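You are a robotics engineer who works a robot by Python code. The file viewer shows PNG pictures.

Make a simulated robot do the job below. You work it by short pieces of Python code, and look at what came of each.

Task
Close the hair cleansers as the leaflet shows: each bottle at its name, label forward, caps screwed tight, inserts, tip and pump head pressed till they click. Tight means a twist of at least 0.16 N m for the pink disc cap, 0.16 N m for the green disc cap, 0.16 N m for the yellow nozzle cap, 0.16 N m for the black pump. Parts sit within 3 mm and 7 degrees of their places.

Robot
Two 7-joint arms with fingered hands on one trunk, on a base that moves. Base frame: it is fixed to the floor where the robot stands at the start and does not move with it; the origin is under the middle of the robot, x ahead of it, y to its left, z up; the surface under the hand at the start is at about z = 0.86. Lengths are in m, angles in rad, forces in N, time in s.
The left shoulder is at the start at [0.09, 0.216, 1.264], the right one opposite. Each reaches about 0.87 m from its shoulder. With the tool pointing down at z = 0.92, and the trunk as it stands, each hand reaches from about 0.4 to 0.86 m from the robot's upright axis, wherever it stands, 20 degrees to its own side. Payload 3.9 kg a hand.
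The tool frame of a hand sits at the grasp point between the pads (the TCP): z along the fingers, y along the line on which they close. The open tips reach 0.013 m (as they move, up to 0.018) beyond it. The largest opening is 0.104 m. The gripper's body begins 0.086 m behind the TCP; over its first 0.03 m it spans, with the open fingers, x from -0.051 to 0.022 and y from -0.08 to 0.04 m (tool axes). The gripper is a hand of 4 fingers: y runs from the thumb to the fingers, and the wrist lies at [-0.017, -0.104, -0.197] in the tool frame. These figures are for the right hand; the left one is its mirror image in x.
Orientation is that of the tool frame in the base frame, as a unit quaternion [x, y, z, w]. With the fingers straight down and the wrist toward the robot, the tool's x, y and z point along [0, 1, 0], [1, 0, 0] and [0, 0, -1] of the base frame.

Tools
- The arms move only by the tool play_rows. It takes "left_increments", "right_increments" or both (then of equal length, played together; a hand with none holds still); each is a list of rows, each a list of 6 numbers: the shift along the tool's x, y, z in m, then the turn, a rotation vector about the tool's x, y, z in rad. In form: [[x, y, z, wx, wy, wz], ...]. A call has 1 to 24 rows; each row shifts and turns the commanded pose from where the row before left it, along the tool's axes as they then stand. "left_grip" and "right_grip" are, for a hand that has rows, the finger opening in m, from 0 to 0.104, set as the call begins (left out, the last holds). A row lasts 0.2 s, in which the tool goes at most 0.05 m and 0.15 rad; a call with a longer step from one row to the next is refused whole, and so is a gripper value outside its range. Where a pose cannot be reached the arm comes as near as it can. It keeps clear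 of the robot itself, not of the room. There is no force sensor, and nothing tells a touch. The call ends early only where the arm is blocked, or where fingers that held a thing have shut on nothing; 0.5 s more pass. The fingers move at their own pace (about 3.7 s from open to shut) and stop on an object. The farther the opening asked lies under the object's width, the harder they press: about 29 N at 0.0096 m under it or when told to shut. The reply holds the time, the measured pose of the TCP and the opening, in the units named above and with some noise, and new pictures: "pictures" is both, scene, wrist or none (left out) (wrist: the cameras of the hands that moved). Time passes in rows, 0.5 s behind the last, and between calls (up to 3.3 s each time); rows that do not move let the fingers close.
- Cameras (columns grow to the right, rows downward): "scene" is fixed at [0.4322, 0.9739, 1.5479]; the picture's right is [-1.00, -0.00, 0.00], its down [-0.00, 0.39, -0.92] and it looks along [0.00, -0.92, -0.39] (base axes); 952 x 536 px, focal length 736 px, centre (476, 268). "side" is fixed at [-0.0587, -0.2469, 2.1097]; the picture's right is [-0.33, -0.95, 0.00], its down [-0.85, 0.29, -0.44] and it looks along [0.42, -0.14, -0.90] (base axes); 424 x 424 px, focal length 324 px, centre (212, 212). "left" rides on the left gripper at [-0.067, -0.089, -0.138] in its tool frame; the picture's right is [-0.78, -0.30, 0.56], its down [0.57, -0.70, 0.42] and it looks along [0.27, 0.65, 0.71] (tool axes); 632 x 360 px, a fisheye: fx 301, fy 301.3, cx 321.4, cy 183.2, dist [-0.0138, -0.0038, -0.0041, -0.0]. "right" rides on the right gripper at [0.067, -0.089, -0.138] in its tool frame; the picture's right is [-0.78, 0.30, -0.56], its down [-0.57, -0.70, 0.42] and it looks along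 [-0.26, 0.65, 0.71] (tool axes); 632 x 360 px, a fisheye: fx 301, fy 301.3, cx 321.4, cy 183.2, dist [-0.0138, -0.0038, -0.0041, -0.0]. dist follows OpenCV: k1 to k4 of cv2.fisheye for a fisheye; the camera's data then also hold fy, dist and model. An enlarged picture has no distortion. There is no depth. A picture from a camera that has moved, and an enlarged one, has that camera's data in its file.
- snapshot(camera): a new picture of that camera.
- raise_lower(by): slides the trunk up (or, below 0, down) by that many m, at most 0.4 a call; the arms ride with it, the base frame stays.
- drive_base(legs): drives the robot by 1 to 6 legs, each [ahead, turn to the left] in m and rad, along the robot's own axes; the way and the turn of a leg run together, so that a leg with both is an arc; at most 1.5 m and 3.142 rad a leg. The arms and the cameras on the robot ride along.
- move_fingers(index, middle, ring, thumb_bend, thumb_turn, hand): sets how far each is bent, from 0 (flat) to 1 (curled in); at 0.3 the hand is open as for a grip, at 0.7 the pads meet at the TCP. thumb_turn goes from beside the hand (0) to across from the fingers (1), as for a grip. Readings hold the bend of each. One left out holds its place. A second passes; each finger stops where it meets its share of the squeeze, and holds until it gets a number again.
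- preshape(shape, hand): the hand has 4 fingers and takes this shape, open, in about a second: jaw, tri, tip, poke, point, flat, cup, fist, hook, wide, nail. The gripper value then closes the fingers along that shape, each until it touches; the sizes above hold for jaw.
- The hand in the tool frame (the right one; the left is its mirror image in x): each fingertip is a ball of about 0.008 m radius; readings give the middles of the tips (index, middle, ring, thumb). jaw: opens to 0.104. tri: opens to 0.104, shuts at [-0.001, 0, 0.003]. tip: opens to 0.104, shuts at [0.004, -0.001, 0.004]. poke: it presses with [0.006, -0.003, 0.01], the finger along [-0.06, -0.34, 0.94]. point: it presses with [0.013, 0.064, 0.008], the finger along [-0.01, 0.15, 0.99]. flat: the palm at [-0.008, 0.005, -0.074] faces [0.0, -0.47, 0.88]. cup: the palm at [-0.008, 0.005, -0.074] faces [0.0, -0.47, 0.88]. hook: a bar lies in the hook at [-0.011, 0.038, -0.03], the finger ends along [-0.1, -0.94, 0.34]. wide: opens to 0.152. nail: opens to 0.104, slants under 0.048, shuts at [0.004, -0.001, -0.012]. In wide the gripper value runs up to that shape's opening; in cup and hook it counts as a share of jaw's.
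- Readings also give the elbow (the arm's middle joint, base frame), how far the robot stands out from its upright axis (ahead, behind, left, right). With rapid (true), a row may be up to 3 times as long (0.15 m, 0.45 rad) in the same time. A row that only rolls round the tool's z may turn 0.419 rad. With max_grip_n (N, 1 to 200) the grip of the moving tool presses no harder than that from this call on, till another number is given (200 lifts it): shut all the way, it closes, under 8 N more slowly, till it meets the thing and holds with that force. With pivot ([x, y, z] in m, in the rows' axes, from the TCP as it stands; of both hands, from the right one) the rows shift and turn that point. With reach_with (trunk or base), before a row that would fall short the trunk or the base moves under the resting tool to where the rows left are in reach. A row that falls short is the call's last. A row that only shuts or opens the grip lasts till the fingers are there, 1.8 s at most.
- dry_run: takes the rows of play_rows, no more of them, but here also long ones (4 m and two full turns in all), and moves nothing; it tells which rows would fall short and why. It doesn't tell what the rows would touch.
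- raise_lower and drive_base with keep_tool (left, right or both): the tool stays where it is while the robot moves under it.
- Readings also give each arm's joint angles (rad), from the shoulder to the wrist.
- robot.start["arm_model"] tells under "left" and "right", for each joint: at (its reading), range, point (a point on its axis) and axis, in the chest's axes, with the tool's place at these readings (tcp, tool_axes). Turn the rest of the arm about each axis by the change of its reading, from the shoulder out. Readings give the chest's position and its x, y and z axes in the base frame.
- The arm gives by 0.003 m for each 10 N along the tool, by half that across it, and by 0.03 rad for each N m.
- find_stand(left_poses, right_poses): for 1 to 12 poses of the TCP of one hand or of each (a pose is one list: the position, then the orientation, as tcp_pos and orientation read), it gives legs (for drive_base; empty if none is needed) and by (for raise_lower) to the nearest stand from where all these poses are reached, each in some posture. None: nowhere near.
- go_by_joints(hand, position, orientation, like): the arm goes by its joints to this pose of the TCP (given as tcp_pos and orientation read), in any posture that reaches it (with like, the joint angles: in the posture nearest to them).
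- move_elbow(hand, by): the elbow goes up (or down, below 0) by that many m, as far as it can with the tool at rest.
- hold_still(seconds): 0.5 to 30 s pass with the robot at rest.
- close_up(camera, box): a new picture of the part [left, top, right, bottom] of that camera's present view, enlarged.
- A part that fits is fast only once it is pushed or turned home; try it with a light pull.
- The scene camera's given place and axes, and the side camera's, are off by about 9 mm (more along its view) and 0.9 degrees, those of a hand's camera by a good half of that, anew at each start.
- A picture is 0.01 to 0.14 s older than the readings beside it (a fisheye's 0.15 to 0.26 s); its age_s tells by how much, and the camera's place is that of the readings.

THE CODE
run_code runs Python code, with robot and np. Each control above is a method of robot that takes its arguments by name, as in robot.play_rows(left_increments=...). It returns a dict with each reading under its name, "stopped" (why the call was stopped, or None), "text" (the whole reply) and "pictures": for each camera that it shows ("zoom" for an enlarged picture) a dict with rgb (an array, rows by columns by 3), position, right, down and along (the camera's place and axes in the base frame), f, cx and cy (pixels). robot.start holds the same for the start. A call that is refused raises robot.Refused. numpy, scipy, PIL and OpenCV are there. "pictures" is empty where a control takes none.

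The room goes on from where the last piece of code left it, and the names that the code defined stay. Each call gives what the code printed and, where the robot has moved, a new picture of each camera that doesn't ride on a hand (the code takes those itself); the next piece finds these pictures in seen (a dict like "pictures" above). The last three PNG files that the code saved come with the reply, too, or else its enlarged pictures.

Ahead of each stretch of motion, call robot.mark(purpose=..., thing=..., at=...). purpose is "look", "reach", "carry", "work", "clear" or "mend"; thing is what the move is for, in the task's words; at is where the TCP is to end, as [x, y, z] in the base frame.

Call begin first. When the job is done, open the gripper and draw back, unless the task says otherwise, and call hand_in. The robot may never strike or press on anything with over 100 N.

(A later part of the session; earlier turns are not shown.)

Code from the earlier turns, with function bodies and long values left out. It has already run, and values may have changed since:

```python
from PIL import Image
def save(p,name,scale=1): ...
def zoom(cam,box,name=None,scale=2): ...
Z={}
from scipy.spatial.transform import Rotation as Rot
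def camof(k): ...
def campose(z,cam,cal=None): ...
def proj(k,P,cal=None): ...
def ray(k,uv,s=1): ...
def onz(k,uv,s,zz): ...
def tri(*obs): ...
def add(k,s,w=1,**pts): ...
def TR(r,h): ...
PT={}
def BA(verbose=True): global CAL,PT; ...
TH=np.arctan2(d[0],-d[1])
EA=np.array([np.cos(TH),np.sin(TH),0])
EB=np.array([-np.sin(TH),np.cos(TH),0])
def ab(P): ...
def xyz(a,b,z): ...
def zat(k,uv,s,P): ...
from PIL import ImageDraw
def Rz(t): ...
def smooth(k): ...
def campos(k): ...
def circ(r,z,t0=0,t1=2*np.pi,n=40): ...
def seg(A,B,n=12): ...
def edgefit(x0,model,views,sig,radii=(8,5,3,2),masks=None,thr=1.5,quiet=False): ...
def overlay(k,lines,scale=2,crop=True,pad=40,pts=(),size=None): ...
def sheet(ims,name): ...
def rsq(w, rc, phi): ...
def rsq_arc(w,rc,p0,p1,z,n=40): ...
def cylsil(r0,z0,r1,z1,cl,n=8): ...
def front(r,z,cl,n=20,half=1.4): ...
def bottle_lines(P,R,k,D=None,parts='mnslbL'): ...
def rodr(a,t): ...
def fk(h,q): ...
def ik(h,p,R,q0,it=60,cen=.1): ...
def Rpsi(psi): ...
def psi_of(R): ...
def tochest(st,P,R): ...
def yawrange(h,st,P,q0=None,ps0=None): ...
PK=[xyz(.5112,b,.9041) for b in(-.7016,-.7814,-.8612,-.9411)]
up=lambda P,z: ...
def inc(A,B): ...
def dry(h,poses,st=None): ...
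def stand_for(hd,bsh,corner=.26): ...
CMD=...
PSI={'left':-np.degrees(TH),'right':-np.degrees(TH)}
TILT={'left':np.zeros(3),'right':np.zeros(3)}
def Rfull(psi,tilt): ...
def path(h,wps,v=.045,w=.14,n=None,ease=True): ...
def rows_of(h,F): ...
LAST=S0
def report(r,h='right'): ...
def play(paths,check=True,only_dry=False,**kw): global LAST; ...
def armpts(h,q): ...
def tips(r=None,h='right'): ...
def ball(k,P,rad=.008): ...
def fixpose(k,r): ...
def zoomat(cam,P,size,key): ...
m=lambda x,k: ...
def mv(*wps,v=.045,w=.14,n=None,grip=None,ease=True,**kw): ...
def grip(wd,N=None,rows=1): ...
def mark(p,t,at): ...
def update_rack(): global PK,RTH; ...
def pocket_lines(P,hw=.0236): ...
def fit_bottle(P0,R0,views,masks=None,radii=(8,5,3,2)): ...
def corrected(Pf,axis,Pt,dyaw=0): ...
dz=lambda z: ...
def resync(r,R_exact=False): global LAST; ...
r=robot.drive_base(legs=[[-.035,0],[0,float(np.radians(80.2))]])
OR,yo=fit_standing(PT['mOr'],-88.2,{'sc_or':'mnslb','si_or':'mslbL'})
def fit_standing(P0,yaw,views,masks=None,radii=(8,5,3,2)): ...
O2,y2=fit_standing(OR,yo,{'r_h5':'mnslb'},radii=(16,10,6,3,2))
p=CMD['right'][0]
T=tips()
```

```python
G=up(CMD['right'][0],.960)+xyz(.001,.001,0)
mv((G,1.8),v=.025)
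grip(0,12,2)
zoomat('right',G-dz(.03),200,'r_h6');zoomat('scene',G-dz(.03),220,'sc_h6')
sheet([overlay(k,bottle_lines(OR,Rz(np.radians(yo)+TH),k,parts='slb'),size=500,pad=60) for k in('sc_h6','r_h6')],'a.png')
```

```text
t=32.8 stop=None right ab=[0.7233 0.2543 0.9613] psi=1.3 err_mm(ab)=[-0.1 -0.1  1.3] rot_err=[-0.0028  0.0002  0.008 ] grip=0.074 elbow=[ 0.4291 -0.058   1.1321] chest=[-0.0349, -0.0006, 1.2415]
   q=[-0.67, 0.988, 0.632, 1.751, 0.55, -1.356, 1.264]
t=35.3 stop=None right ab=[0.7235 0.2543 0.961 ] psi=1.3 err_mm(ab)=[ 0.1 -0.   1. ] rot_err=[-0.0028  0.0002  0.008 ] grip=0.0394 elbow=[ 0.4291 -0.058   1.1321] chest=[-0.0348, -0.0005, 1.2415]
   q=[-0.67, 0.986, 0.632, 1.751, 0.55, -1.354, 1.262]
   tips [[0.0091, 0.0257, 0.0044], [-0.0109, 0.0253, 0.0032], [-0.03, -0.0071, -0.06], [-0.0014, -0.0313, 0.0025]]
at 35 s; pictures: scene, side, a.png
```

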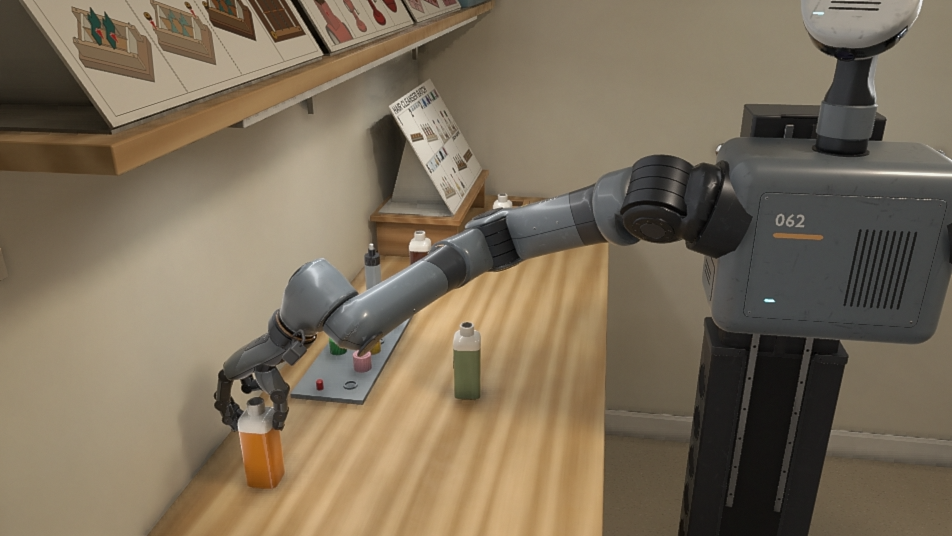

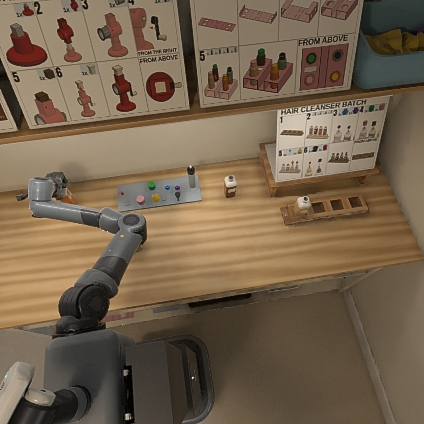

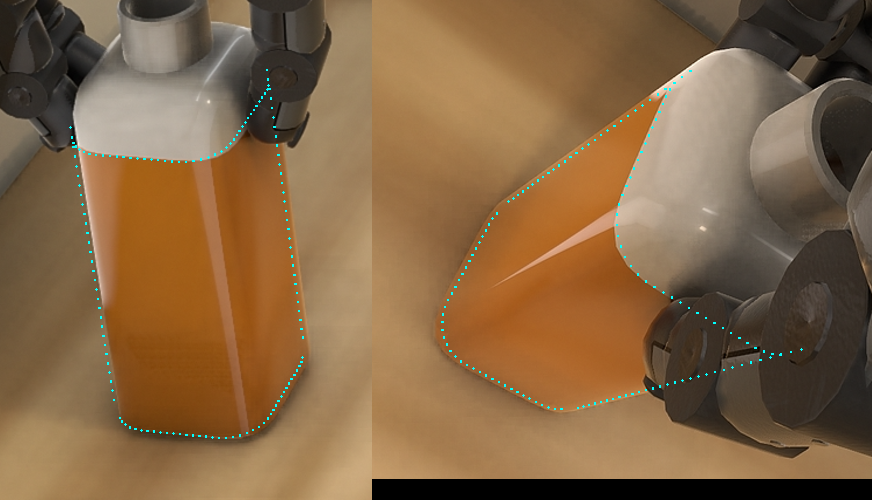

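```python
mark('carry','Cider bottle',up(PK[2],.973))
mv((up(G,1.01),1.8),(xyz(.62,.265,1.11),1.8),(xyz(.58,.27,1.135),1.8),v=.04)
def drive(legs):
    r0=LAST;r=robot.drive_base(legs=legs)
    f=lambda r:(np.array(r['chest position']),np.arctan2(r['chest axes'][0][1],r['chest axes'][0][0]))
    (c0,h0),(c1,h1)=f(r0),f(r);keep={h:(CMD[h][0].copy(),PSI[h],TILT[h].copy()) for h in CMD};resync(r)
    for h,(p,ps,tl) in keep.items():
        pp=c1+Rz(h1-h0)@(p-c0);PSI[h]=ps+np.degrees(h1-h0);TILT[h]=tl;CMD[h]=(up((pp+2*CMD[h][0])/3,p[2]),Rfull(PSI[h],tl))
    report(r);return r
r=drive([[-.365,0],[0,float(np.radians(-35.4))]])
```

```text
t=37.4 stop=None right ab=[0.5809 0.2706 1.1349] psi=1.5 err_mm(ab)=[ 0.9  0.6 -0.1] rot_err=[-0.0013  0.0015  0.0052] grip=0.0394 elbow=[ 0.4437 -0.0607  1.1736] chest=[-0.0346, -0.0004, 1.242]
   q=[-0.75, 1.089, 0.995, 2.281, 0.81, -1.932, 1.429]
t=41.8 stop=None right ab=[ 0.6292 -0.5023  1.1344] psi=-33.8 err_mm(ab)=[0. 0. 0.] rot_err=[0. 0. 0.] grip=0.0394 elbow=[ 0.3258 -0.695   1.1755] chest=[-0.0938, -0.3609, 1.2427]
   q=[-0.749, 1.087, 0.995, 2.281, 0.81, -1.934, 1.428]
   base [-0.0312 -0.3716  1.2427] 55.04355413401569 [-0.0986, -0.3603, 0.793]
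t=41.8 stop=None right ab=[ 0.6292 -0.5023  1.1344] psi=-33.8 err_mm(ab)=[-0.1 -0.3 -0.6] rot_err=[-0.0008  0.0018  0.0046] grip=0.0394 elbow=[ 0.3258 -0.695   1.1755] chest=[-0.0938, -0.3609, 1.2427]
   q=[-0.749, 1.087, 0.995, 2.281, 0.81, -1.934, 1.428]
at 42 s; pictures: scene, side
```

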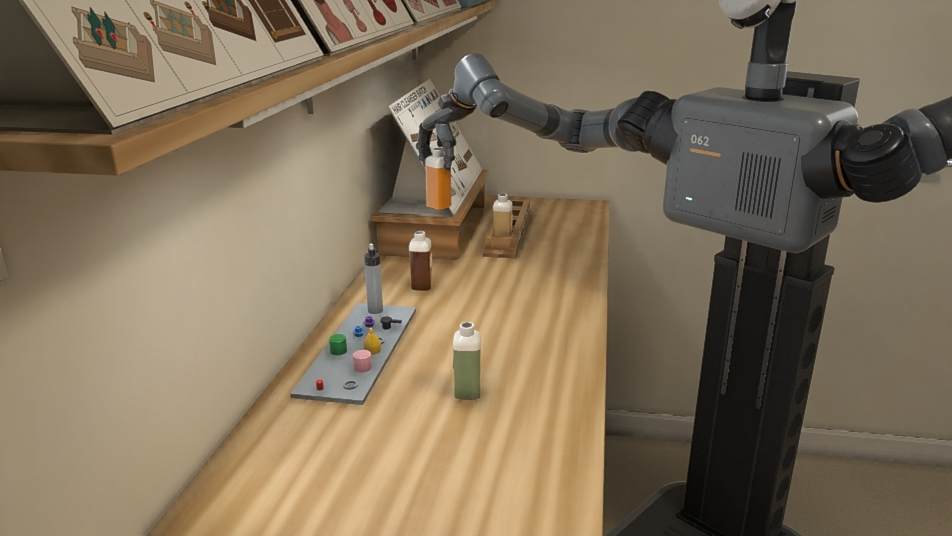

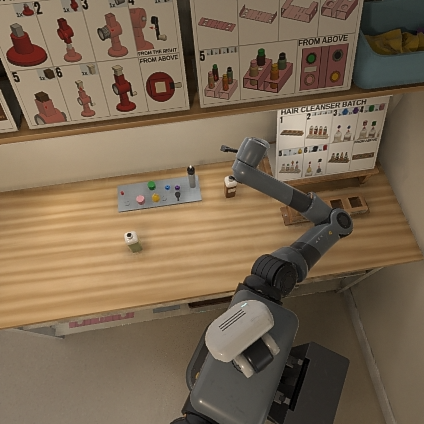

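```python
p,R=TR(LAST,'right');zoomat('scene',p-dz(.04),180,'sc_h6');zoomat('right',p-dz(.04),200,'r_h6')
vs={'sc_h6':'slb','r_h6':'slb'}
def nothumb(k):
    return lambda uv:(uv[:,0]<proj(k,tips()[3])[0]-Z[k]['f']*.06)|(uv[:,1]<proj(k,tips()[3])[1]-Z[k]['f']*.075)
Pb,Rb,Bb=fit_bottle(p+R@[-.0005,-.002,-.030],Rz(np.radians(PSI['right']-90)+TH),vs,{'r_h6':nothumb('r_h6')},radii=(12,8,5,3,2))
print('in tool',R.T@(Pb-p),R.T@(Bb-p))
yb=np.degrees(np.arctan2(Rb[:,0]@EB,Rb[:,0]@EA))%360
c,ps,tl=corrected(Bb,Rb[:,2],PK[2],180-yb);print(ab(c),ps,tl)
mv((xyz(.59,-.62,1.14),-38,tl*.3),(xyz(.55,-.76,1.135),-60,tl*.6),(up(c,1.08)+xyz(.003,.005,0),-85,tl),(c+dz(.008),ps,tl),v=.04)
C=up(PK[2],.95)
zoomat('scene',C,160,'sc_h3');zoomat('side',C,70,'si_h3');zoomat('right',C,200,'r_h7')
p2,R2=TR(LAST,'right');Pb=p2+R2@R.T@(Pb-p);Rb=R2@R.T@Rb
sheet([overlay(k,bottle_lines(Pb,Rb,k,parts='slb')+pocket_lines(PK[2]),size=640,pad=40) for k in('sc_h3','si_h3','r_h7')],'a.png')
```

```text
fit n 170 med px 0.27
mouth [ 0.6261 -0.5012  1.1659] bottom [ 0.6276 -0.5002  1.0347] tilt(ab) deg [-0.6649 -0.4327] yaw 236.75557750455738
in tool [-0.0008 -0.0031 -0.0315] [ 0.0006 -0.0025  0.0997]
[ 0.5092 -0.8632  1.0043] -90.3012164038308 [ 0.0055 -0.0127  0.    ]
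t=45.0 stop=None right ab=[ 0.5066 -0.8635  1.0123] psi=-90.6 err_mm(ab)=[-2.7 -0.3  0. ] rot_err=[ 0.0034 -0.0001  0.0043] grip=0.0396 elbow=[ 0.1639 -0.7062  1.1084] chest=[-0.0946, -0.3598, 1.2426]
   q=[-0.927, 0.499, 1.178, 1.894, 0.431, -1.815, 1.477]
at 45 s; pictures: scene, side, a.png
```

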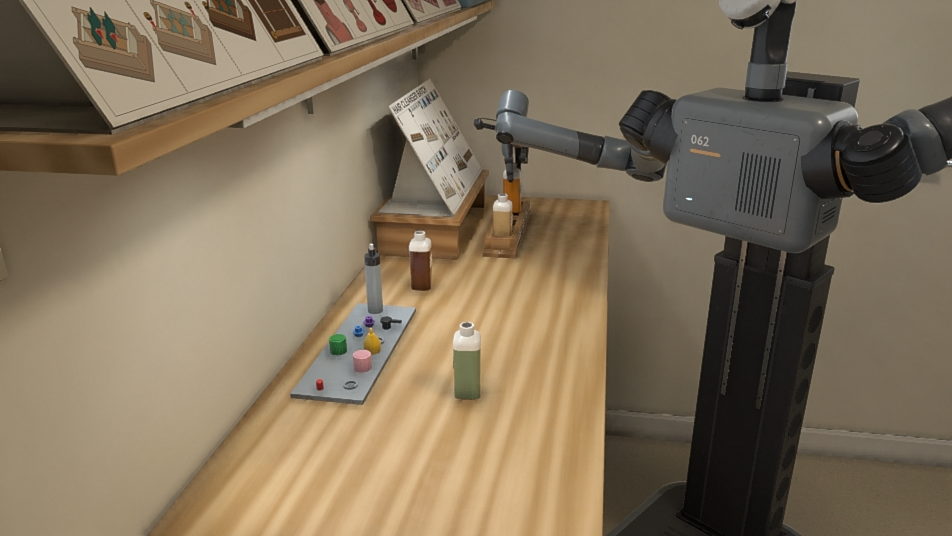

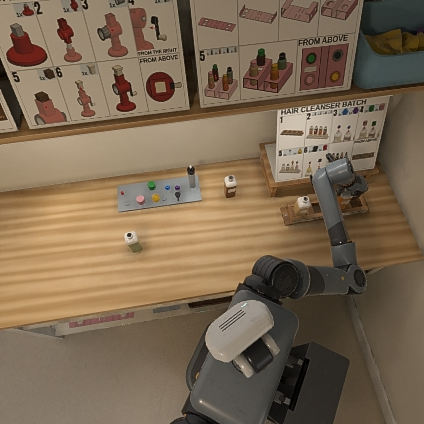

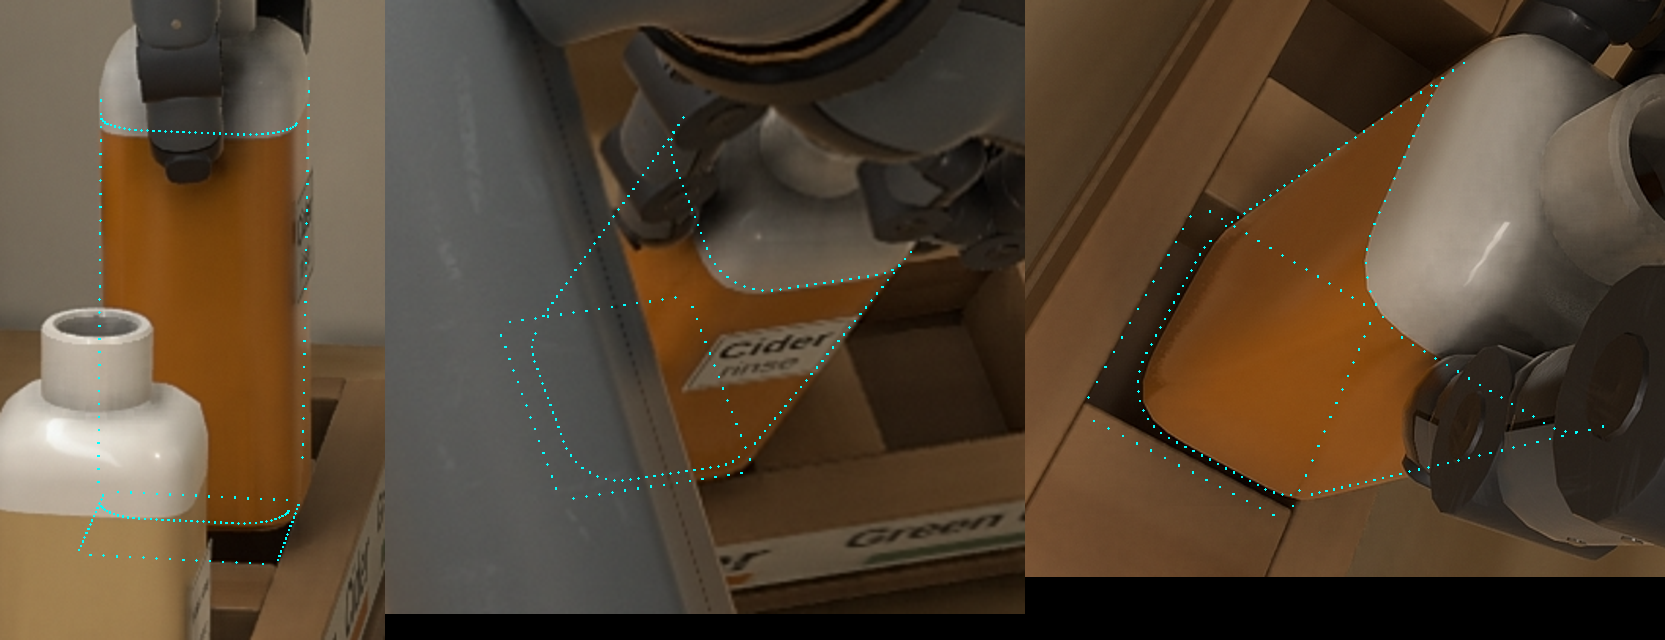

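```python
def register(k,lines,radii=(10,6,3,2),mask=None):
    m=lambda x,k:[l+[x[0],x[1],0] for l in lines]
    x=edgefit([0,0],m,[k],[.004,.004],radii=radii,masks={k:mask} if mask else None)
    Z[k]['position']=Z[k]['position']-[x[0],x[1],0];print('registered',k,ab(np.r_[-x,0])*1000)
def rebelieve(dp,dpsi=0):
    PSI['right']+=dpsi;CMD['right']=(CMD['right'][0]+dp,Rfull(PSI['right'],TILT['right']))
rebelieve(xyz(-.002,0,0),-.25)
L3=pocket_lines(PK[2]);L4=pocket_lines(PK[3])
register('r_h7',[L3[0],L3[3],L4[0],L4[3][-4:],L3[1][:3]])
vs={'sc_h3':'slb','si_h3':'lbL','r_h7':'slb'}
u0=proj('sc_h3',PK[2])[0]+8;v0=proj('sc_h3',up(PK[0],1.008))[1]
Pb,Rb,Bb=fit_bottle(Pb,Rb,vs,{'r_h7':nothumb('r_h7'),'sc_h3':lambda uv:(uv[:,0]>u0)|(uv[:,1]<v0),'si_h3':lambda uv:uv[:,0]>proj('si_h3',PK[2])[0]+20})
print('off',ab(Bb-PK[2])*1000)
sheet([overlay(k,bottle_lines(Pb,Rb,k,parts=vs[k])+pocket_lines(PK[2]),size=560,pad=40) for k in vs],'a.png')
```

```text
fit n 46 med px 0.18
registered r_h7 [-0.6069  2.2721  0.    ]
  fit n 243 med px 0.31
mouth [ 0.5066 -0.8594  1.0428] bottom [ 0.504  -0.8585  0.9116] tilt(ab) deg [ 1.1225 -0.3978] yaw 179.39091625292346
off [-4.5191  1.7633  7.6524]
at 45 s; pictures: a.png
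```

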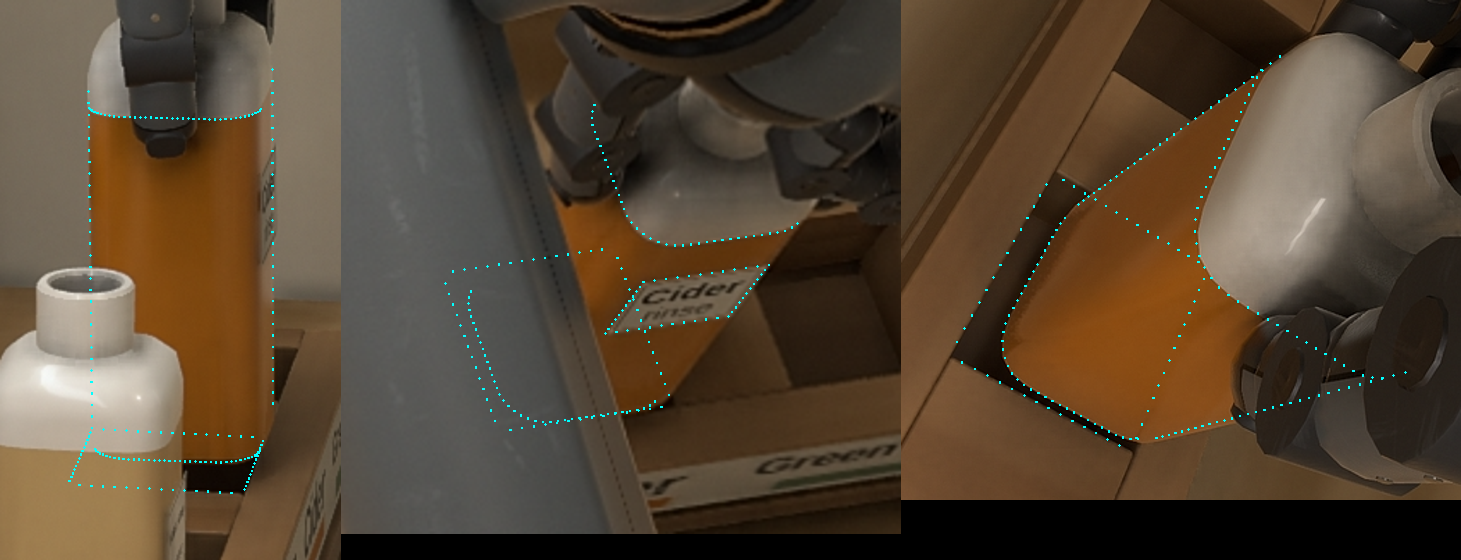

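```python
c,ps,tl=corrected(Bb+xyz(.0004,0,0),Rb[:,2]*[.6,.6,1],PK[2],.4)
mv((c+dz(.003),ps,tl),n=2)
p,R=p2,R2;p2,R2=TR(LAST,'right');Pb=p2+R2@R.T@(Pb-p);Rb=R2@R.T@Rb
zoomat('scene',C,160,'sc_h3');zoomat('side',C,70,'si_h3');zoomat('right',C,200,'r_h7')
register('r_h7',[L3[0][:3],L3[3][:3],L3[3][-3:],L4[0],L4[3][-4:],L4[1][:8]])
Pb,Rb,Bb=fit_bottle(Pb,Rb,vs,{'r_h7':nothumb('r_h7'),'sc_h3':lambda uv:(uv[:,0]>u0)|(uv[:,1]<v0),'si_h3':lambda uv:uv[:,0]>proj('si_h3',PK[2])[0]+20})
print('off',ab(Bb-PK[2])*1000)
sheet([overlay(k,bottle_lines(Pb,Rb,k,parts='b')+pocket_lines(PK[2]),size=560,pad=40) for k in vs],'a.png')
```

```text
t=45.9 stop=None right ab=[ 0.5103 -0.8647  1.007 ] psi=-90.1 err_mm(ab)=[ 0.1 -0.2 -0.6] rot_err=[ 0.0029  0.0046 -0.001 ] grip=0.0396 elbow=[ 0.1648 -0.7006  1.1017] chest=[-0.0947, -0.3598, 1.2426]
   q=[-0.922, 0.487, 1.169, 1.894, 0.415, -1.785, 1.478]
  fit n 31 med px 0.25
registered r_h7 [-1.4665  4.0652  0.    ]
  fit n 243 med px 0.31
mouth [ 0.5083 -0.8599  1.0377] bottom [ 0.5086 -0.8582  0.9065] tilt(ab) deg [-0.1304 -0.7271] yaw 180.10844227282448
off [0.0495 2.0287 2.5222]
at 46 s; pictures: scene, side, a.png
```

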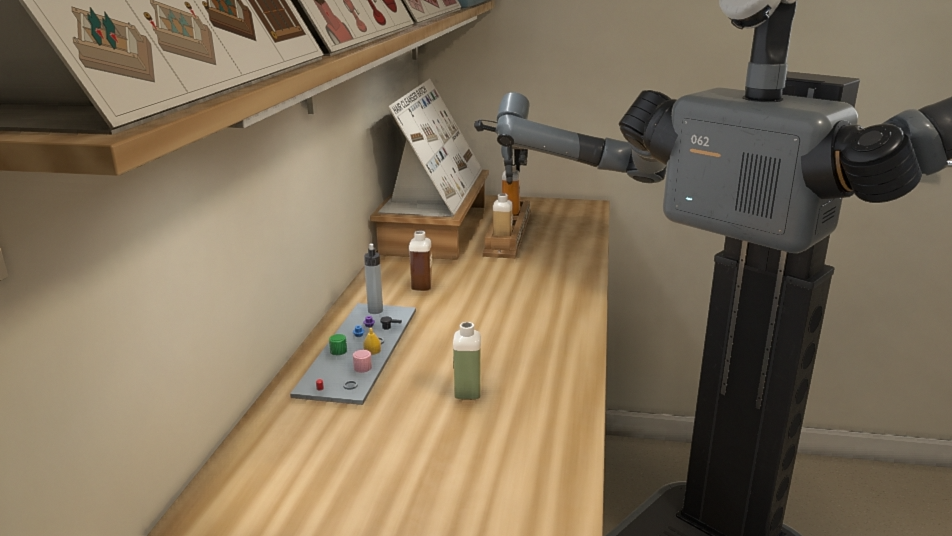

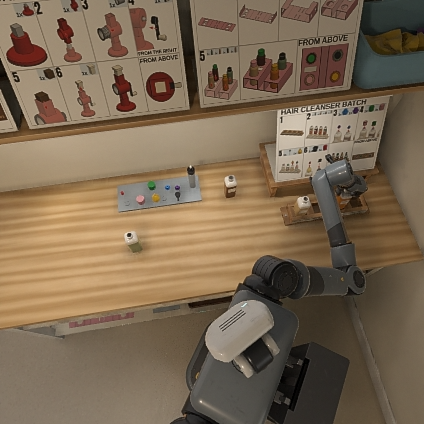

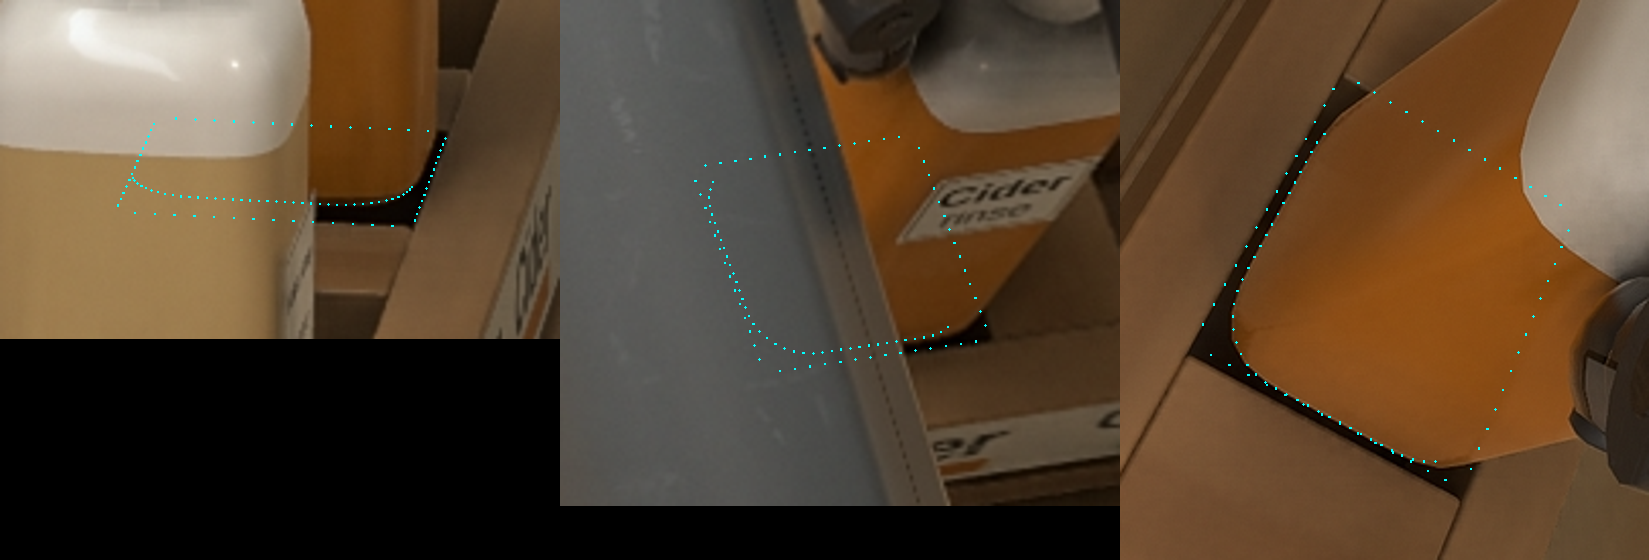

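```python
r=mv((c+dz(-.008),ps,tl),v=.004,ease=False)
assert TR(r,'right')[0][2]-CMD['right'][0][2]<.002
mv((c+dz(-.0315),ps,tl),v=.008)
zoomat('scene',C,160,'sc_h3');zoomat('side',C,70,'si_h3');zoomat('right',C,200,'r_h7')
sheet([overlay(k,bottle_lines(up(PK[2],1.0042),Rz(np.pi+TH),k,parts='sl'),size=460,pad=40) for k in vs],'a.png')
```

```text
t=47.0 stop=None right ab=[ 0.5101 -0.866   0.9967] psi=-90.1 err_mm(ab)=[-0.1 -1.4  0.1] rot_err=[ 0.0029  0.0046 -0.001 ] grip=0.0396 elbow=[ 0.1583 -0.7009  1.0999] chest=[-0.0947, -0.3598, 1.2426]
   q=[-0.913, 0.476, 1.15, 1.885, 0.4, -1.766, 1.484]
t=48.1 stop=None right ab=[ 0.512  -0.8646  0.9732] psi=-90.1 err_mm(ab)=[ 1.8 -0.1  0.1] rot_err=[ 0.0029  0.0046 -0.001 ] grip=0.0396 elbow=[ 0.1592 -0.6956  1.0928] chest=[-0.0946, -0.3598, 1.2426]
   q=[-0.895, 0.454, 1.108, 1.861, 0.367, -1.721, 1.497]
at 48 s; pictures: scene, side, a.png
```

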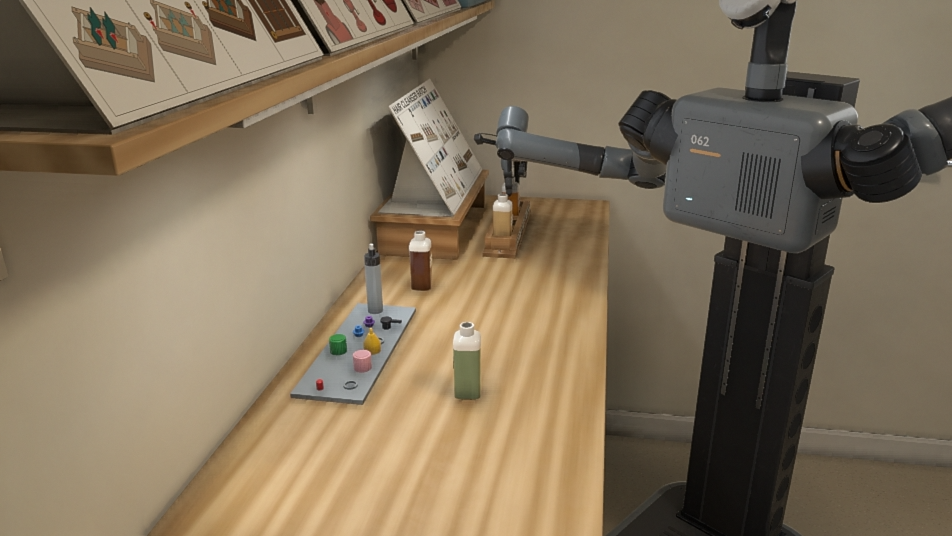

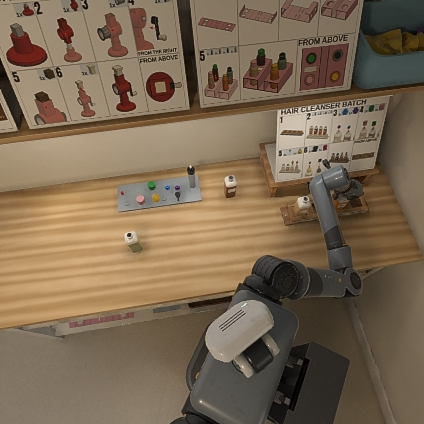

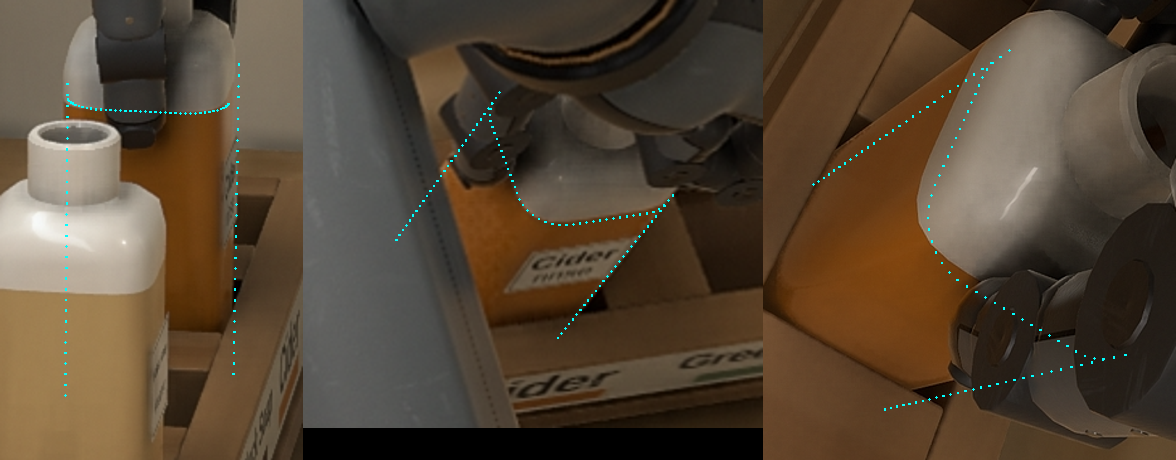

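```python
GR,yg=fit_standing(PT['mGr'],8.4,{'sc_gr':'mnsl','si_gr':'mnslb'})
p=CMD['right'][0];mark('clear','Cider bottle',up(p,1.05))
grip(.068)
mark('reach','Green Clay bottle',up(GR,.96));z0=[0,0,0]
wps=[(up(p,1.04),-90,z0),(xyz(.53,-.80,1.08),-70,z0),(xyz(.585,-.64,1.10),-35),(xyz(.62,-.42,1.10),10),(xyz(.56,-.16,1.08),62),(up(GR,1.03)+Rpsi(yg+90)@[.0003,.001,0],yg+90)]
mv(*wps,v=.048,w=.148)
zoomat('right',GR-dz(.03),170,'r_h8')
O2,y2=fit_standing(GR,yg,{'r_h8':'mnslb'},radii=(16,10,6,3,2))
overlay('r_h8',bottle_lines(O2,Rz(np.radians(y2)+TH),'r_h8',parts='mnslb'),size=450).save('a.png')
```

```text
fit n 307 med px 0.47
[ 0.4735 -0.0184  0.9921] 9.517222803247797
t=49.6 stop=None right ab=[ 0.5115 -0.8648  0.9735] psi=-90.1 err_mm(ab)=[ 1.3 -0.3  0.4] rot_err=[ 0.0009  0.0047 -0.001 ] grip=0.0679 elbow=[ 0.1592 -0.6956  1.0928] chest=[-0.0948, -0.3595, 1.2426]
   q=[-0.895, 0.454, 1.11, 1.861, 0.367, -1.721, 1.497]
   tips [[0.0108, 0.0421, 0.0036], [-0.0112, 0.041, 0.0038], [-0.0301, -0.007, -0.0546], [-0.001, -0.043, 0.0032]]
t=52.8 stop=None right ab=[ 0.6226 -0.4563  1.1008] psi=2.8 err_mm(ab)=[-0.3 -0.7  0.8] rot_err=[ 0.0003  0.0056 -0.0021] grip=0.0687 elbow=[ 0.2932 -0.6968  1.1419] chest=[-0.095, -0.3599, 1.2431]
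   q=[-0.754, 0.935, 0.965, 2.36, 0.874, -1.576, 0.883]
t=55.8 stop=None right ab=[ 0.4719 -0.0161  1.0302] psi=99.5 err_mm(ab)=[-1.1  1.4  0.2] rot_err=[ 0.006   0.002  -0.0005] grip=0.0687 elbow=[ 0.473  -0.463   1.1701] chest=[-0.0953, -0.3606, 1.2441]
   q=[0.607, 1.173, -0.517, 1.993, 1.347, -1.121, 0.002]
  fit n 139 med px 0.28
[ 0.4728 -0.0177  0.9921] 7.935574633821466
at 56 s; pictures: scene, side, a.png
```

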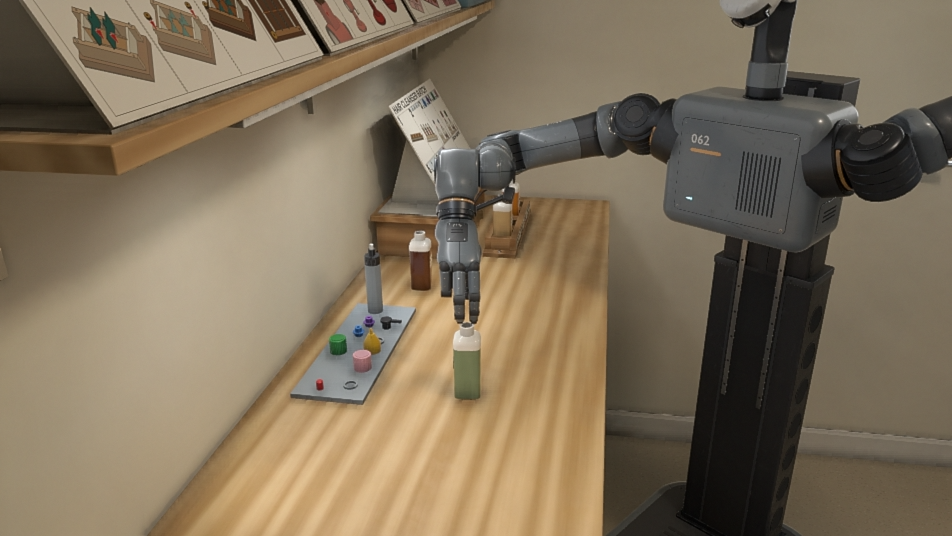

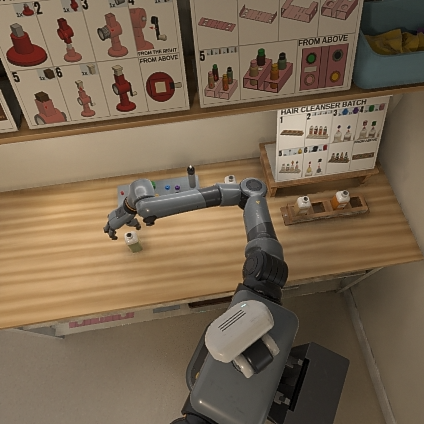

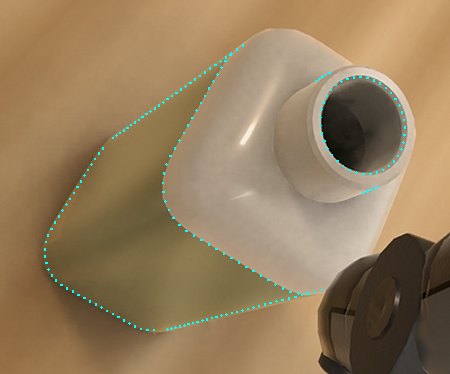

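```python
G=up(CMD['right'][0],.960)+xyz(.0005,-.0005,0)
mv((G,98.3),v=.025)
r=grip(0,12,2);assert .036<r['right_grip_width']<.045
H=up(PK[3],1.013)+xyz(0,-.0025,0);mark('carry','Green Clay bottle',up(H,.973))
F=path('right',[(up(G,1.03),94),(xyz(.56,-.16,1.135),62),(xyz(.61,-.42,1.135),8),(xyz(.58,-.63,1.14),-36),(xyz(.53,-.85,1.138),-72),(up(H,1.10),-88),(H,-90)],v=.048,w=.148)
n=len(F)//2;play({'right':F[:n]})
p,R=TR(LAST,'right');zoomat('scene',p-dz(.04),180,'sc_h6');zoomat('right',p-dz(.04),200,'r_h6');zoomat('side',p-dz(.04),70,'si_h6')
vs={'sc_h6':'slb','r_h6':'slb'}
Pb,Rb,Bb=fit_bottle(p+R@[-.0005,-.002,-.031],Rz(np.radians(PSI['right']-90)+TH),vs,{'r_h6':nothumb('r_h6')},radii=(12,8,5,3,2))
print('in tool',R.T@(Pb-p),R.T@(Bb-p));print(ab(F[n:,:3]))
sheet([overlay(k,bottle_lines(Pb,Rb,k,parts='slb'),size=460,pad=40) for k in('sc_h6','si_h6','r_h6')],'a.png')
```

```text
t=57.0 stop=None right ab=[ 0.4735 -0.0174  0.9603] psi=98.4 err_mm(ab)=[0.  0.6 0.3] rot_err=[-0.0021 -0.004  -0.0018] grip=0.0687 elbow=[ 0.4628 -0.4686  1.1421] chest=[-0.095, -0.3604, 1.2442]
   q=[0.513, 1.115, -0.593, 1.958, 1.21, -1.0, -0.007]
t=59.1 stop=None right ab=[ 0.4735 -0.0176  0.9605] psi=98.4 err_mm(ab)=[-0.1  0.4  0.5] rot_err=[-0.0001 -0.006  -0.0018] grip=0.04 elbow=[ 0.4628 -0.4686  1.1421] chest=[-0.095, -0.3603, 1.2441]
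   q=[0.513, 1.117, -0.592, 1.958, 1.208, -1.0, -0.005]
   tips [[0.0091, 0.0269, 0.004], [-0.011, 0.0269, 0.0042], [-0.0299, -0.0073, -0.0608], [0.0003, -0.0305, 0.0026]]
t=62.4 stop=None right ab=[ 0.6133 -0.4533  1.1368] psi=1.0 err_mm(ab)=[0.5 0.2 1.4] rot_err=[-0.0037  0.0074 -0.0049] grip=0.04 elbow=[ 0.3113 -0.6858  1.131 ] chest=[-0.0952, -0.3605, 1.2414]
   q=[-0.648, 0.951, 1.025, 2.381, 0.906, -1.738, 0.89]
  fit n 210 med px 0.38
mouth [ 0.6102 -0.4552  1.1688] bottom [ 0.6113 -0.4505  1.0377] tilt(ab) deg [-0.455  -2.0273] yaw 271.03170876212715
in tool [-0.0015 -0.003  -0.0321] [ 0.0021 -0.0023  0.0991]
[[ 0.61   -0.4911  1.1364]
 [ 0.603  -0.5291  1.1377]
 [ 0.5937 -0.5682  1.139 ]
 [ 0.584  -0.6094  1.1399]
 [ 0.5755 -0.6539  1.14  ]
 [ 0.5658 -0.6993  1.1398]
 [ 0.5552 -0.7446  1.1395]
 [ 0.5443 -0.7898  1.139 ]
 [ 0.5335 -0.835   1.1383]
 [ 0.5231 -0.88    1.134 ]
 [ 0.5132 -0.9229  1.1194]
 [ 0.5086 -0.9425  1.0827]
 [ 0.5086 -0.9425  1.0362]
 [ 0.5086 -0.9425  1.013 ]]
at 62 s; pictures: scene, side, a.png
```

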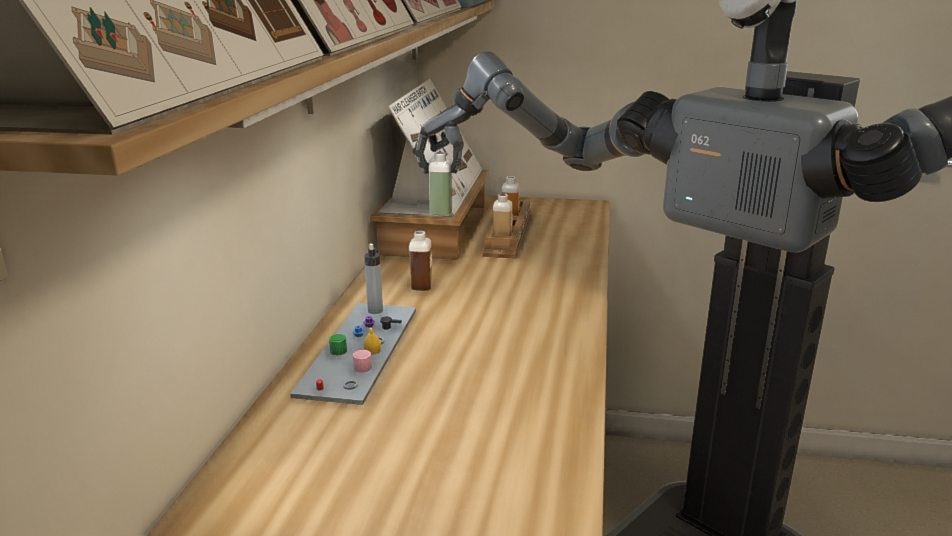

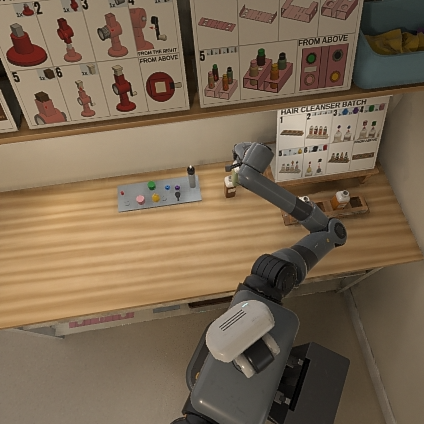

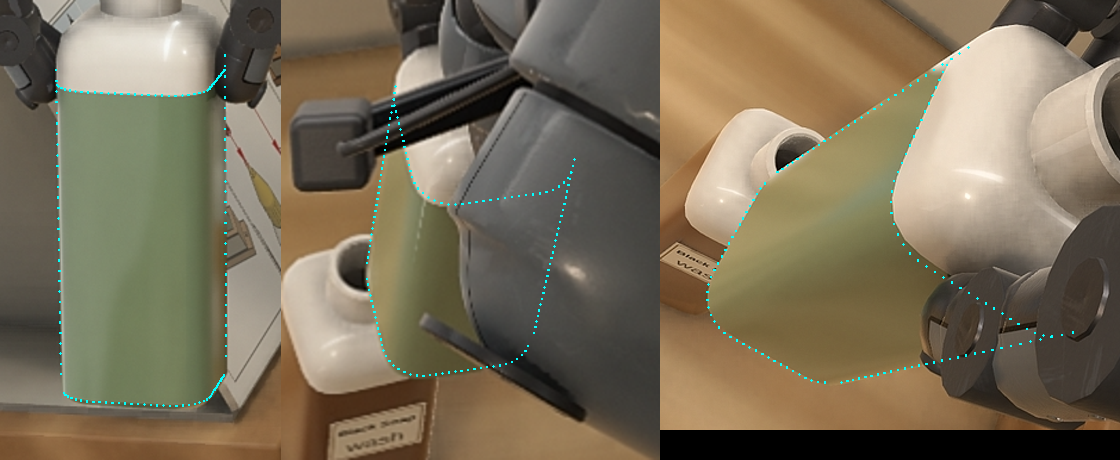

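```python
tl=np.array([.004,-.014,0]);H=up(PK[3],1.011)+xyz(.001,-.0035,0)
mv((xyz(.58,-.63,1.14),-36,tl*.3),(xyz(.53,-.85,1.138),-72,tl*.8),(up(H,1.10),-88,tl),(H,-90,tl),v=.045,w=.148)
C=up(PK[3],.95)
zoomat('scene',C,160,'sc_h3');zoomat('side',C,70,'si_h3');zoomat('right',C,200,'r_h7')
p2,R2=TR(LAST,'right');Pb=p2+R2@R.T@(Pb-p);Rb=R2@R.T@Rb
sheet([overlay(k,bottle_lines(Pb,Rb,k,parts='slb')+pocket_lines(PK[3]),size=600,pad=40) for k in('sc_h3','si_h3','r_h7')],'a.png')
```

```text
t=65.9 stop=None right ab=[ 0.5099 -0.9432  1.0098] psi=-90.0 err_mm(ab)=[ 0.3  0.3 -1.2] rot_err=[ 0.0008 -0.0005 -0.0004] grip=0.0399 elbow=[ 0.1876 -0.7074  1.1078] chest=[-0.0947, -0.3598, 1.2417]
   q=[-0.874, 0.564, 1.281, 1.613, 0.387, -1.667, 1.274]
at 66 s; pictures: scene, side, a.png
```

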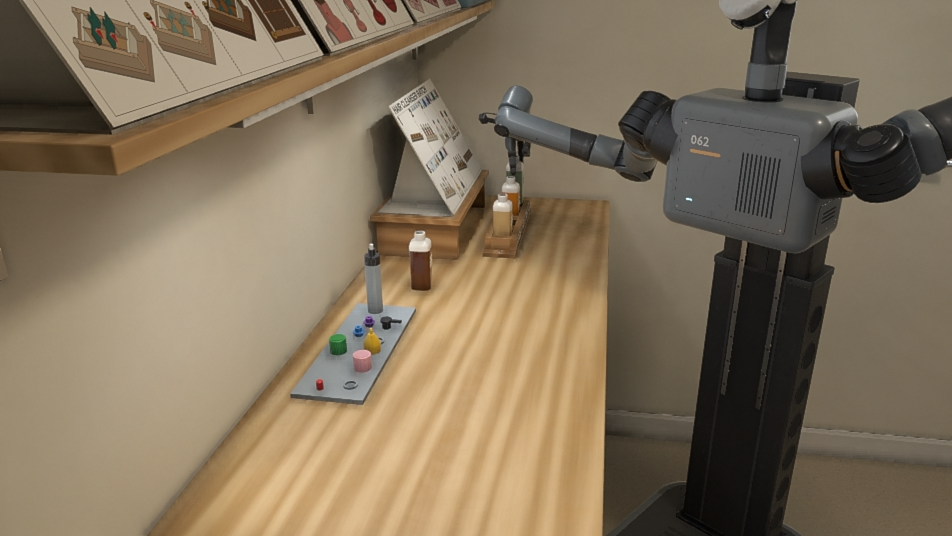

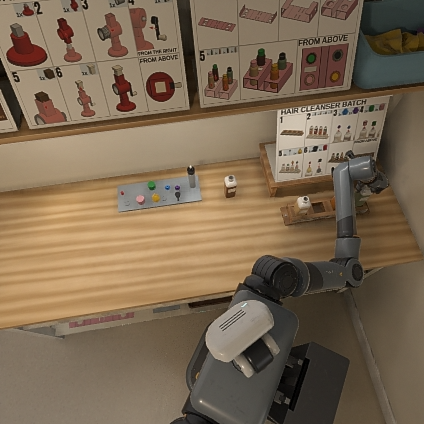

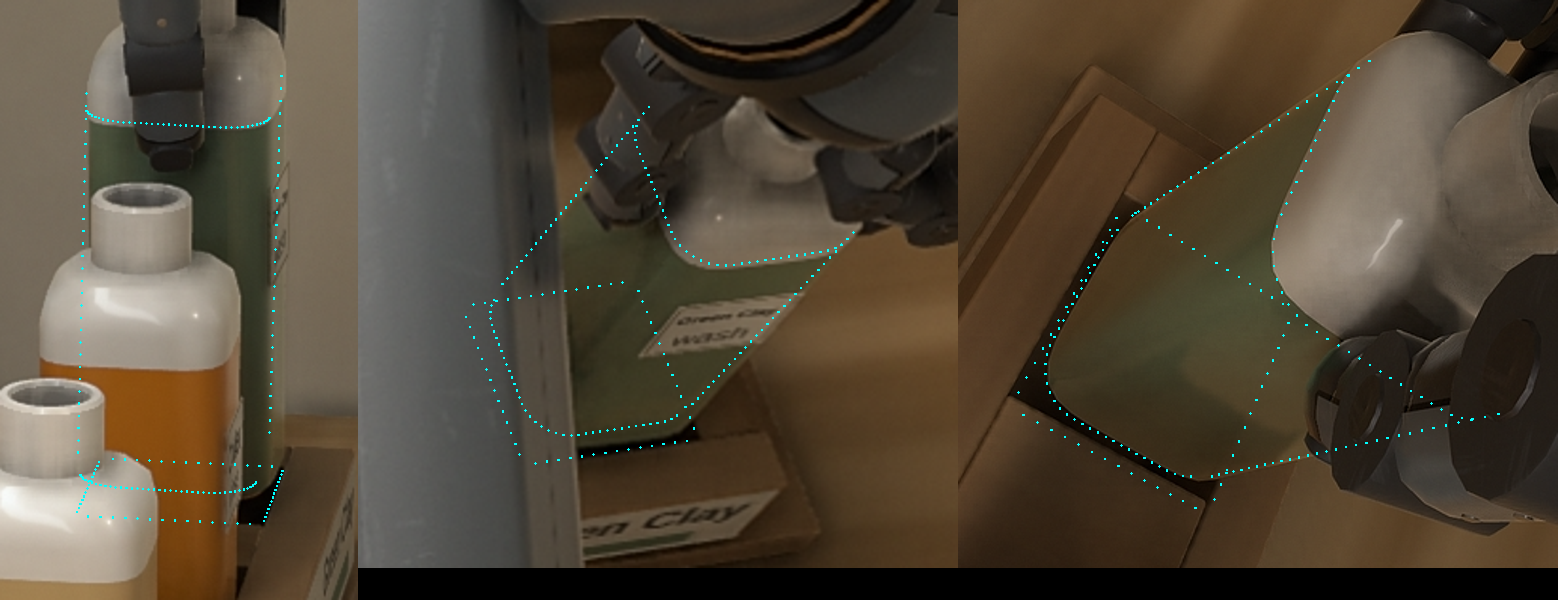

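```python
MAP={}
def overlay(k,lines,scale=2,crop=True,pad=40,size=None,box=None,col=(0,255,255)):
    im=Image.fromarray(Z[k]['rgb']);uvs=[proj(k,l) for l in lines]
    if crop:
        al=np.concatenate(uvs) if box is None else proj(k,box)
        x0,y0=np.maximum(al.min(0)-pad,0).astype(int);x1,y1=np.minimum(al.max(0)+pad,im.size).astype(int)
        if x1<=x0 or y1<=y0: x0=y0=0;x1,y1=im.size
    else: x0=y0=0;x1,y1=im.size
    im=im.crop((x0,y0,x1,y1))
    if size: scale=size/max(im.size)
    im=im.resize((round(im.width*scale),round(im.height*scale)),Image.BICUBIC)
    im=Image.fromarray((255*(np.array(im)/255.)**.75).astype(np.uint8));d=ImageDraw.Draw(im)
    for uv in uvs:
        for u,v in (uv-[x0,y0])*scale: d.ellipse([u-1,v-1,u+.5,v+.5],fill=col)
    im.info['map']=(k,np.array([x0,y0]),scale);return im
def sheet(ims,name):
    W=sum(i.width for i in ims);H=max(i.height for i in ims);o=Image.new('RGB',(W,H));x=0
    for i in ims:
        o.paste(i,(x,0))
        if 'map' in i.info: k,o0,s=i.info['map'];MAP[k]=(o0,s,x)
        x+=i.width
    o.save(name)
def sp(k,uv): o0,s,x=MAP[k];return (np.array(uv)-[x,0])/s+o0
def regpts(k,pairs):
    d=np.array([P-onz(k,sp(k,uv),1,P[2]) for uv,P in pairs]);print('reg',k,ab(d)*1000);Z[k]['position']=Z[k]['position']+d.mean(0)
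sheet([overlay(k,bottle_lines(Pb,Rb,k,parts='slb')+pocket_lines(PK[3]),size=600,pad=40) for k in('sc_h3','si_h3','r_h7')],'tmp.png')
cor=lambda P,s,t:P+.0234*s*EA+.0236*t*EB
regpts('r_h7',[((1009,396),cor(PK[3],1,1)),((1204,501),cor(PK[3],-1,1)),((1124,194),cor(PK[3],1,-1))])
vs={'sc_h3':'slb','si_h3':'slbL','r_h7':'slb'};u0,v0=sp('sc_h3',(245,175));u1=sp('si_h3',(590,0))[0]
Pb,Rb,Bb=fit_bottle(Pb,Rb,vs,{'r_h7':nothumb('r_h7'),'sc_h3':lambda uv:(uv[:,0]>u0)|(uv[:,1]<v0),'si_h3':lambda uv:uv[:,0]>u1})
print('off',ab(Bb-PK[3])*1000)
import os;os.remove('tmp.png')
sheet([overlay(k,bottle_lines(Pb,Rb,k,parts=vs[k])+pocket_lines(PK[3]),size=560,pad=20) for k in vs],'a.png')
```

```text
reg r_h7 [[-1.503   1.7642  0.    ]
 [-1.9276  1.9472  0.    ]
 [-1.4857  2.4358  0.    ]]
  fit n 250 med px 0.37
mouth [ 0.5078 -0.9391  1.0417] bottom [ 0.5083 -0.9388  0.9105] tilt(ab) deg [-0.1876 -0.1304] yaw 178.86056335016227
off [-0.3452  1.2151  6.4812]
at 66 s; pictures: a.png
```

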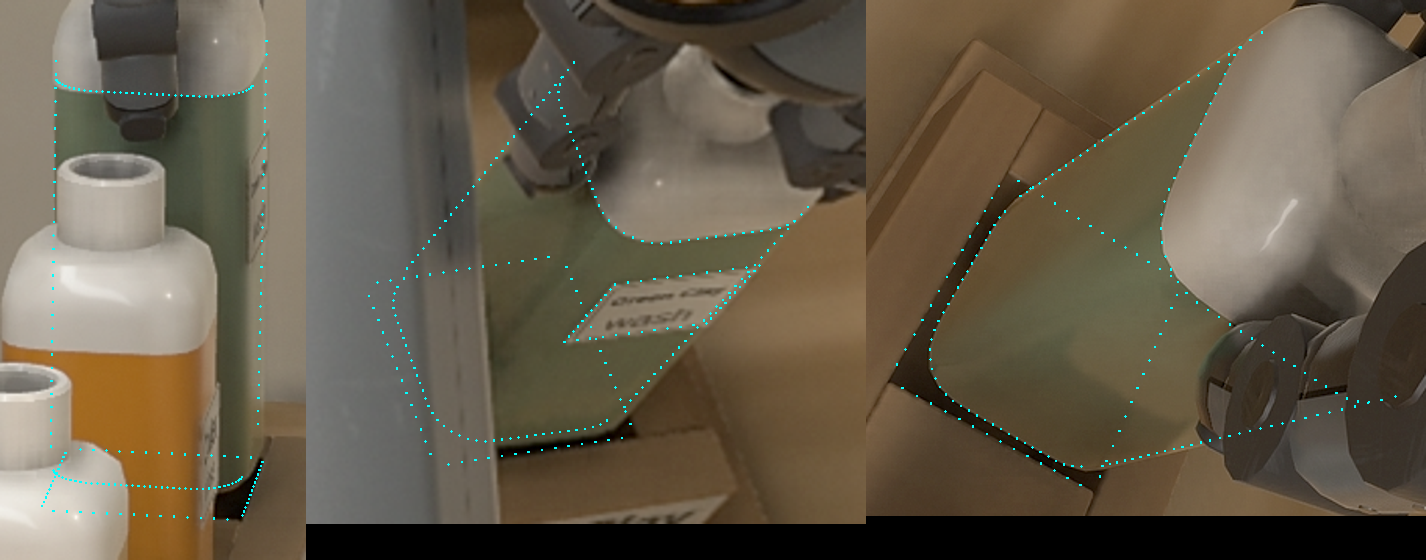

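```python
c,ps,tl=corrected(Bb+xyz(-.0003,-.0002,-.0005),[0,0,1.],PK[3],.8)
r=mv((c+dz(.003),ps,tl),(c+dz(.001),ps,tl),(c+dz(-.008),ps,tl),v=.003,ease=False)
assert TR(r,'right')[0][2]-CMD['right'][0][2]<.002
mv((c+dz(-.0315),ps,tl),v=.008)
zoomat('scene',C,160,'sc_h3');zoomat('side',C,70,'si_h3');zoomat('right',C,260,'r_h7')
sheet([overlay(k,bottle_lines(up(PK[3],1.0042),Rz(np.pi+TH),k,parts='sl'),size=460,pad=90) for k in vs],'a.png')
```

```text
t=67.4 stop=None right ab=[ 0.5088 -0.9446  0.9957] psi=-89.4 err_mm(ab)=[-1.5 -0.2 -1.3] rot_err=[-0.0009  0.0017  0.0035] grip=0.0396 elbow=[ 0.1869 -0.7043  1.0996] chest=[-0.0946, -0.3597, 1.2417]
   q=[-0.862, 0.55, 1.262, 1.595, 0.375, -1.632, 1.272]
t=68.4 stop=None right ab=[ 0.5121 -0.9437  0.9737] psi=-89.4 err_mm(ab)=[1.8 0.8 0.2] rot_err=[-0.0009  0.0017  0.0035] grip=0.0396 elbow=[ 0.1827 -0.6988  1.095 ] chest=[-0.0946, -0.3597, 1.2417]
   q=[-0.841, 0.531, 1.23, 1.573, 0.349, -1.59, 1.285]
at 68 s; pictures: scene, side, a.png
```

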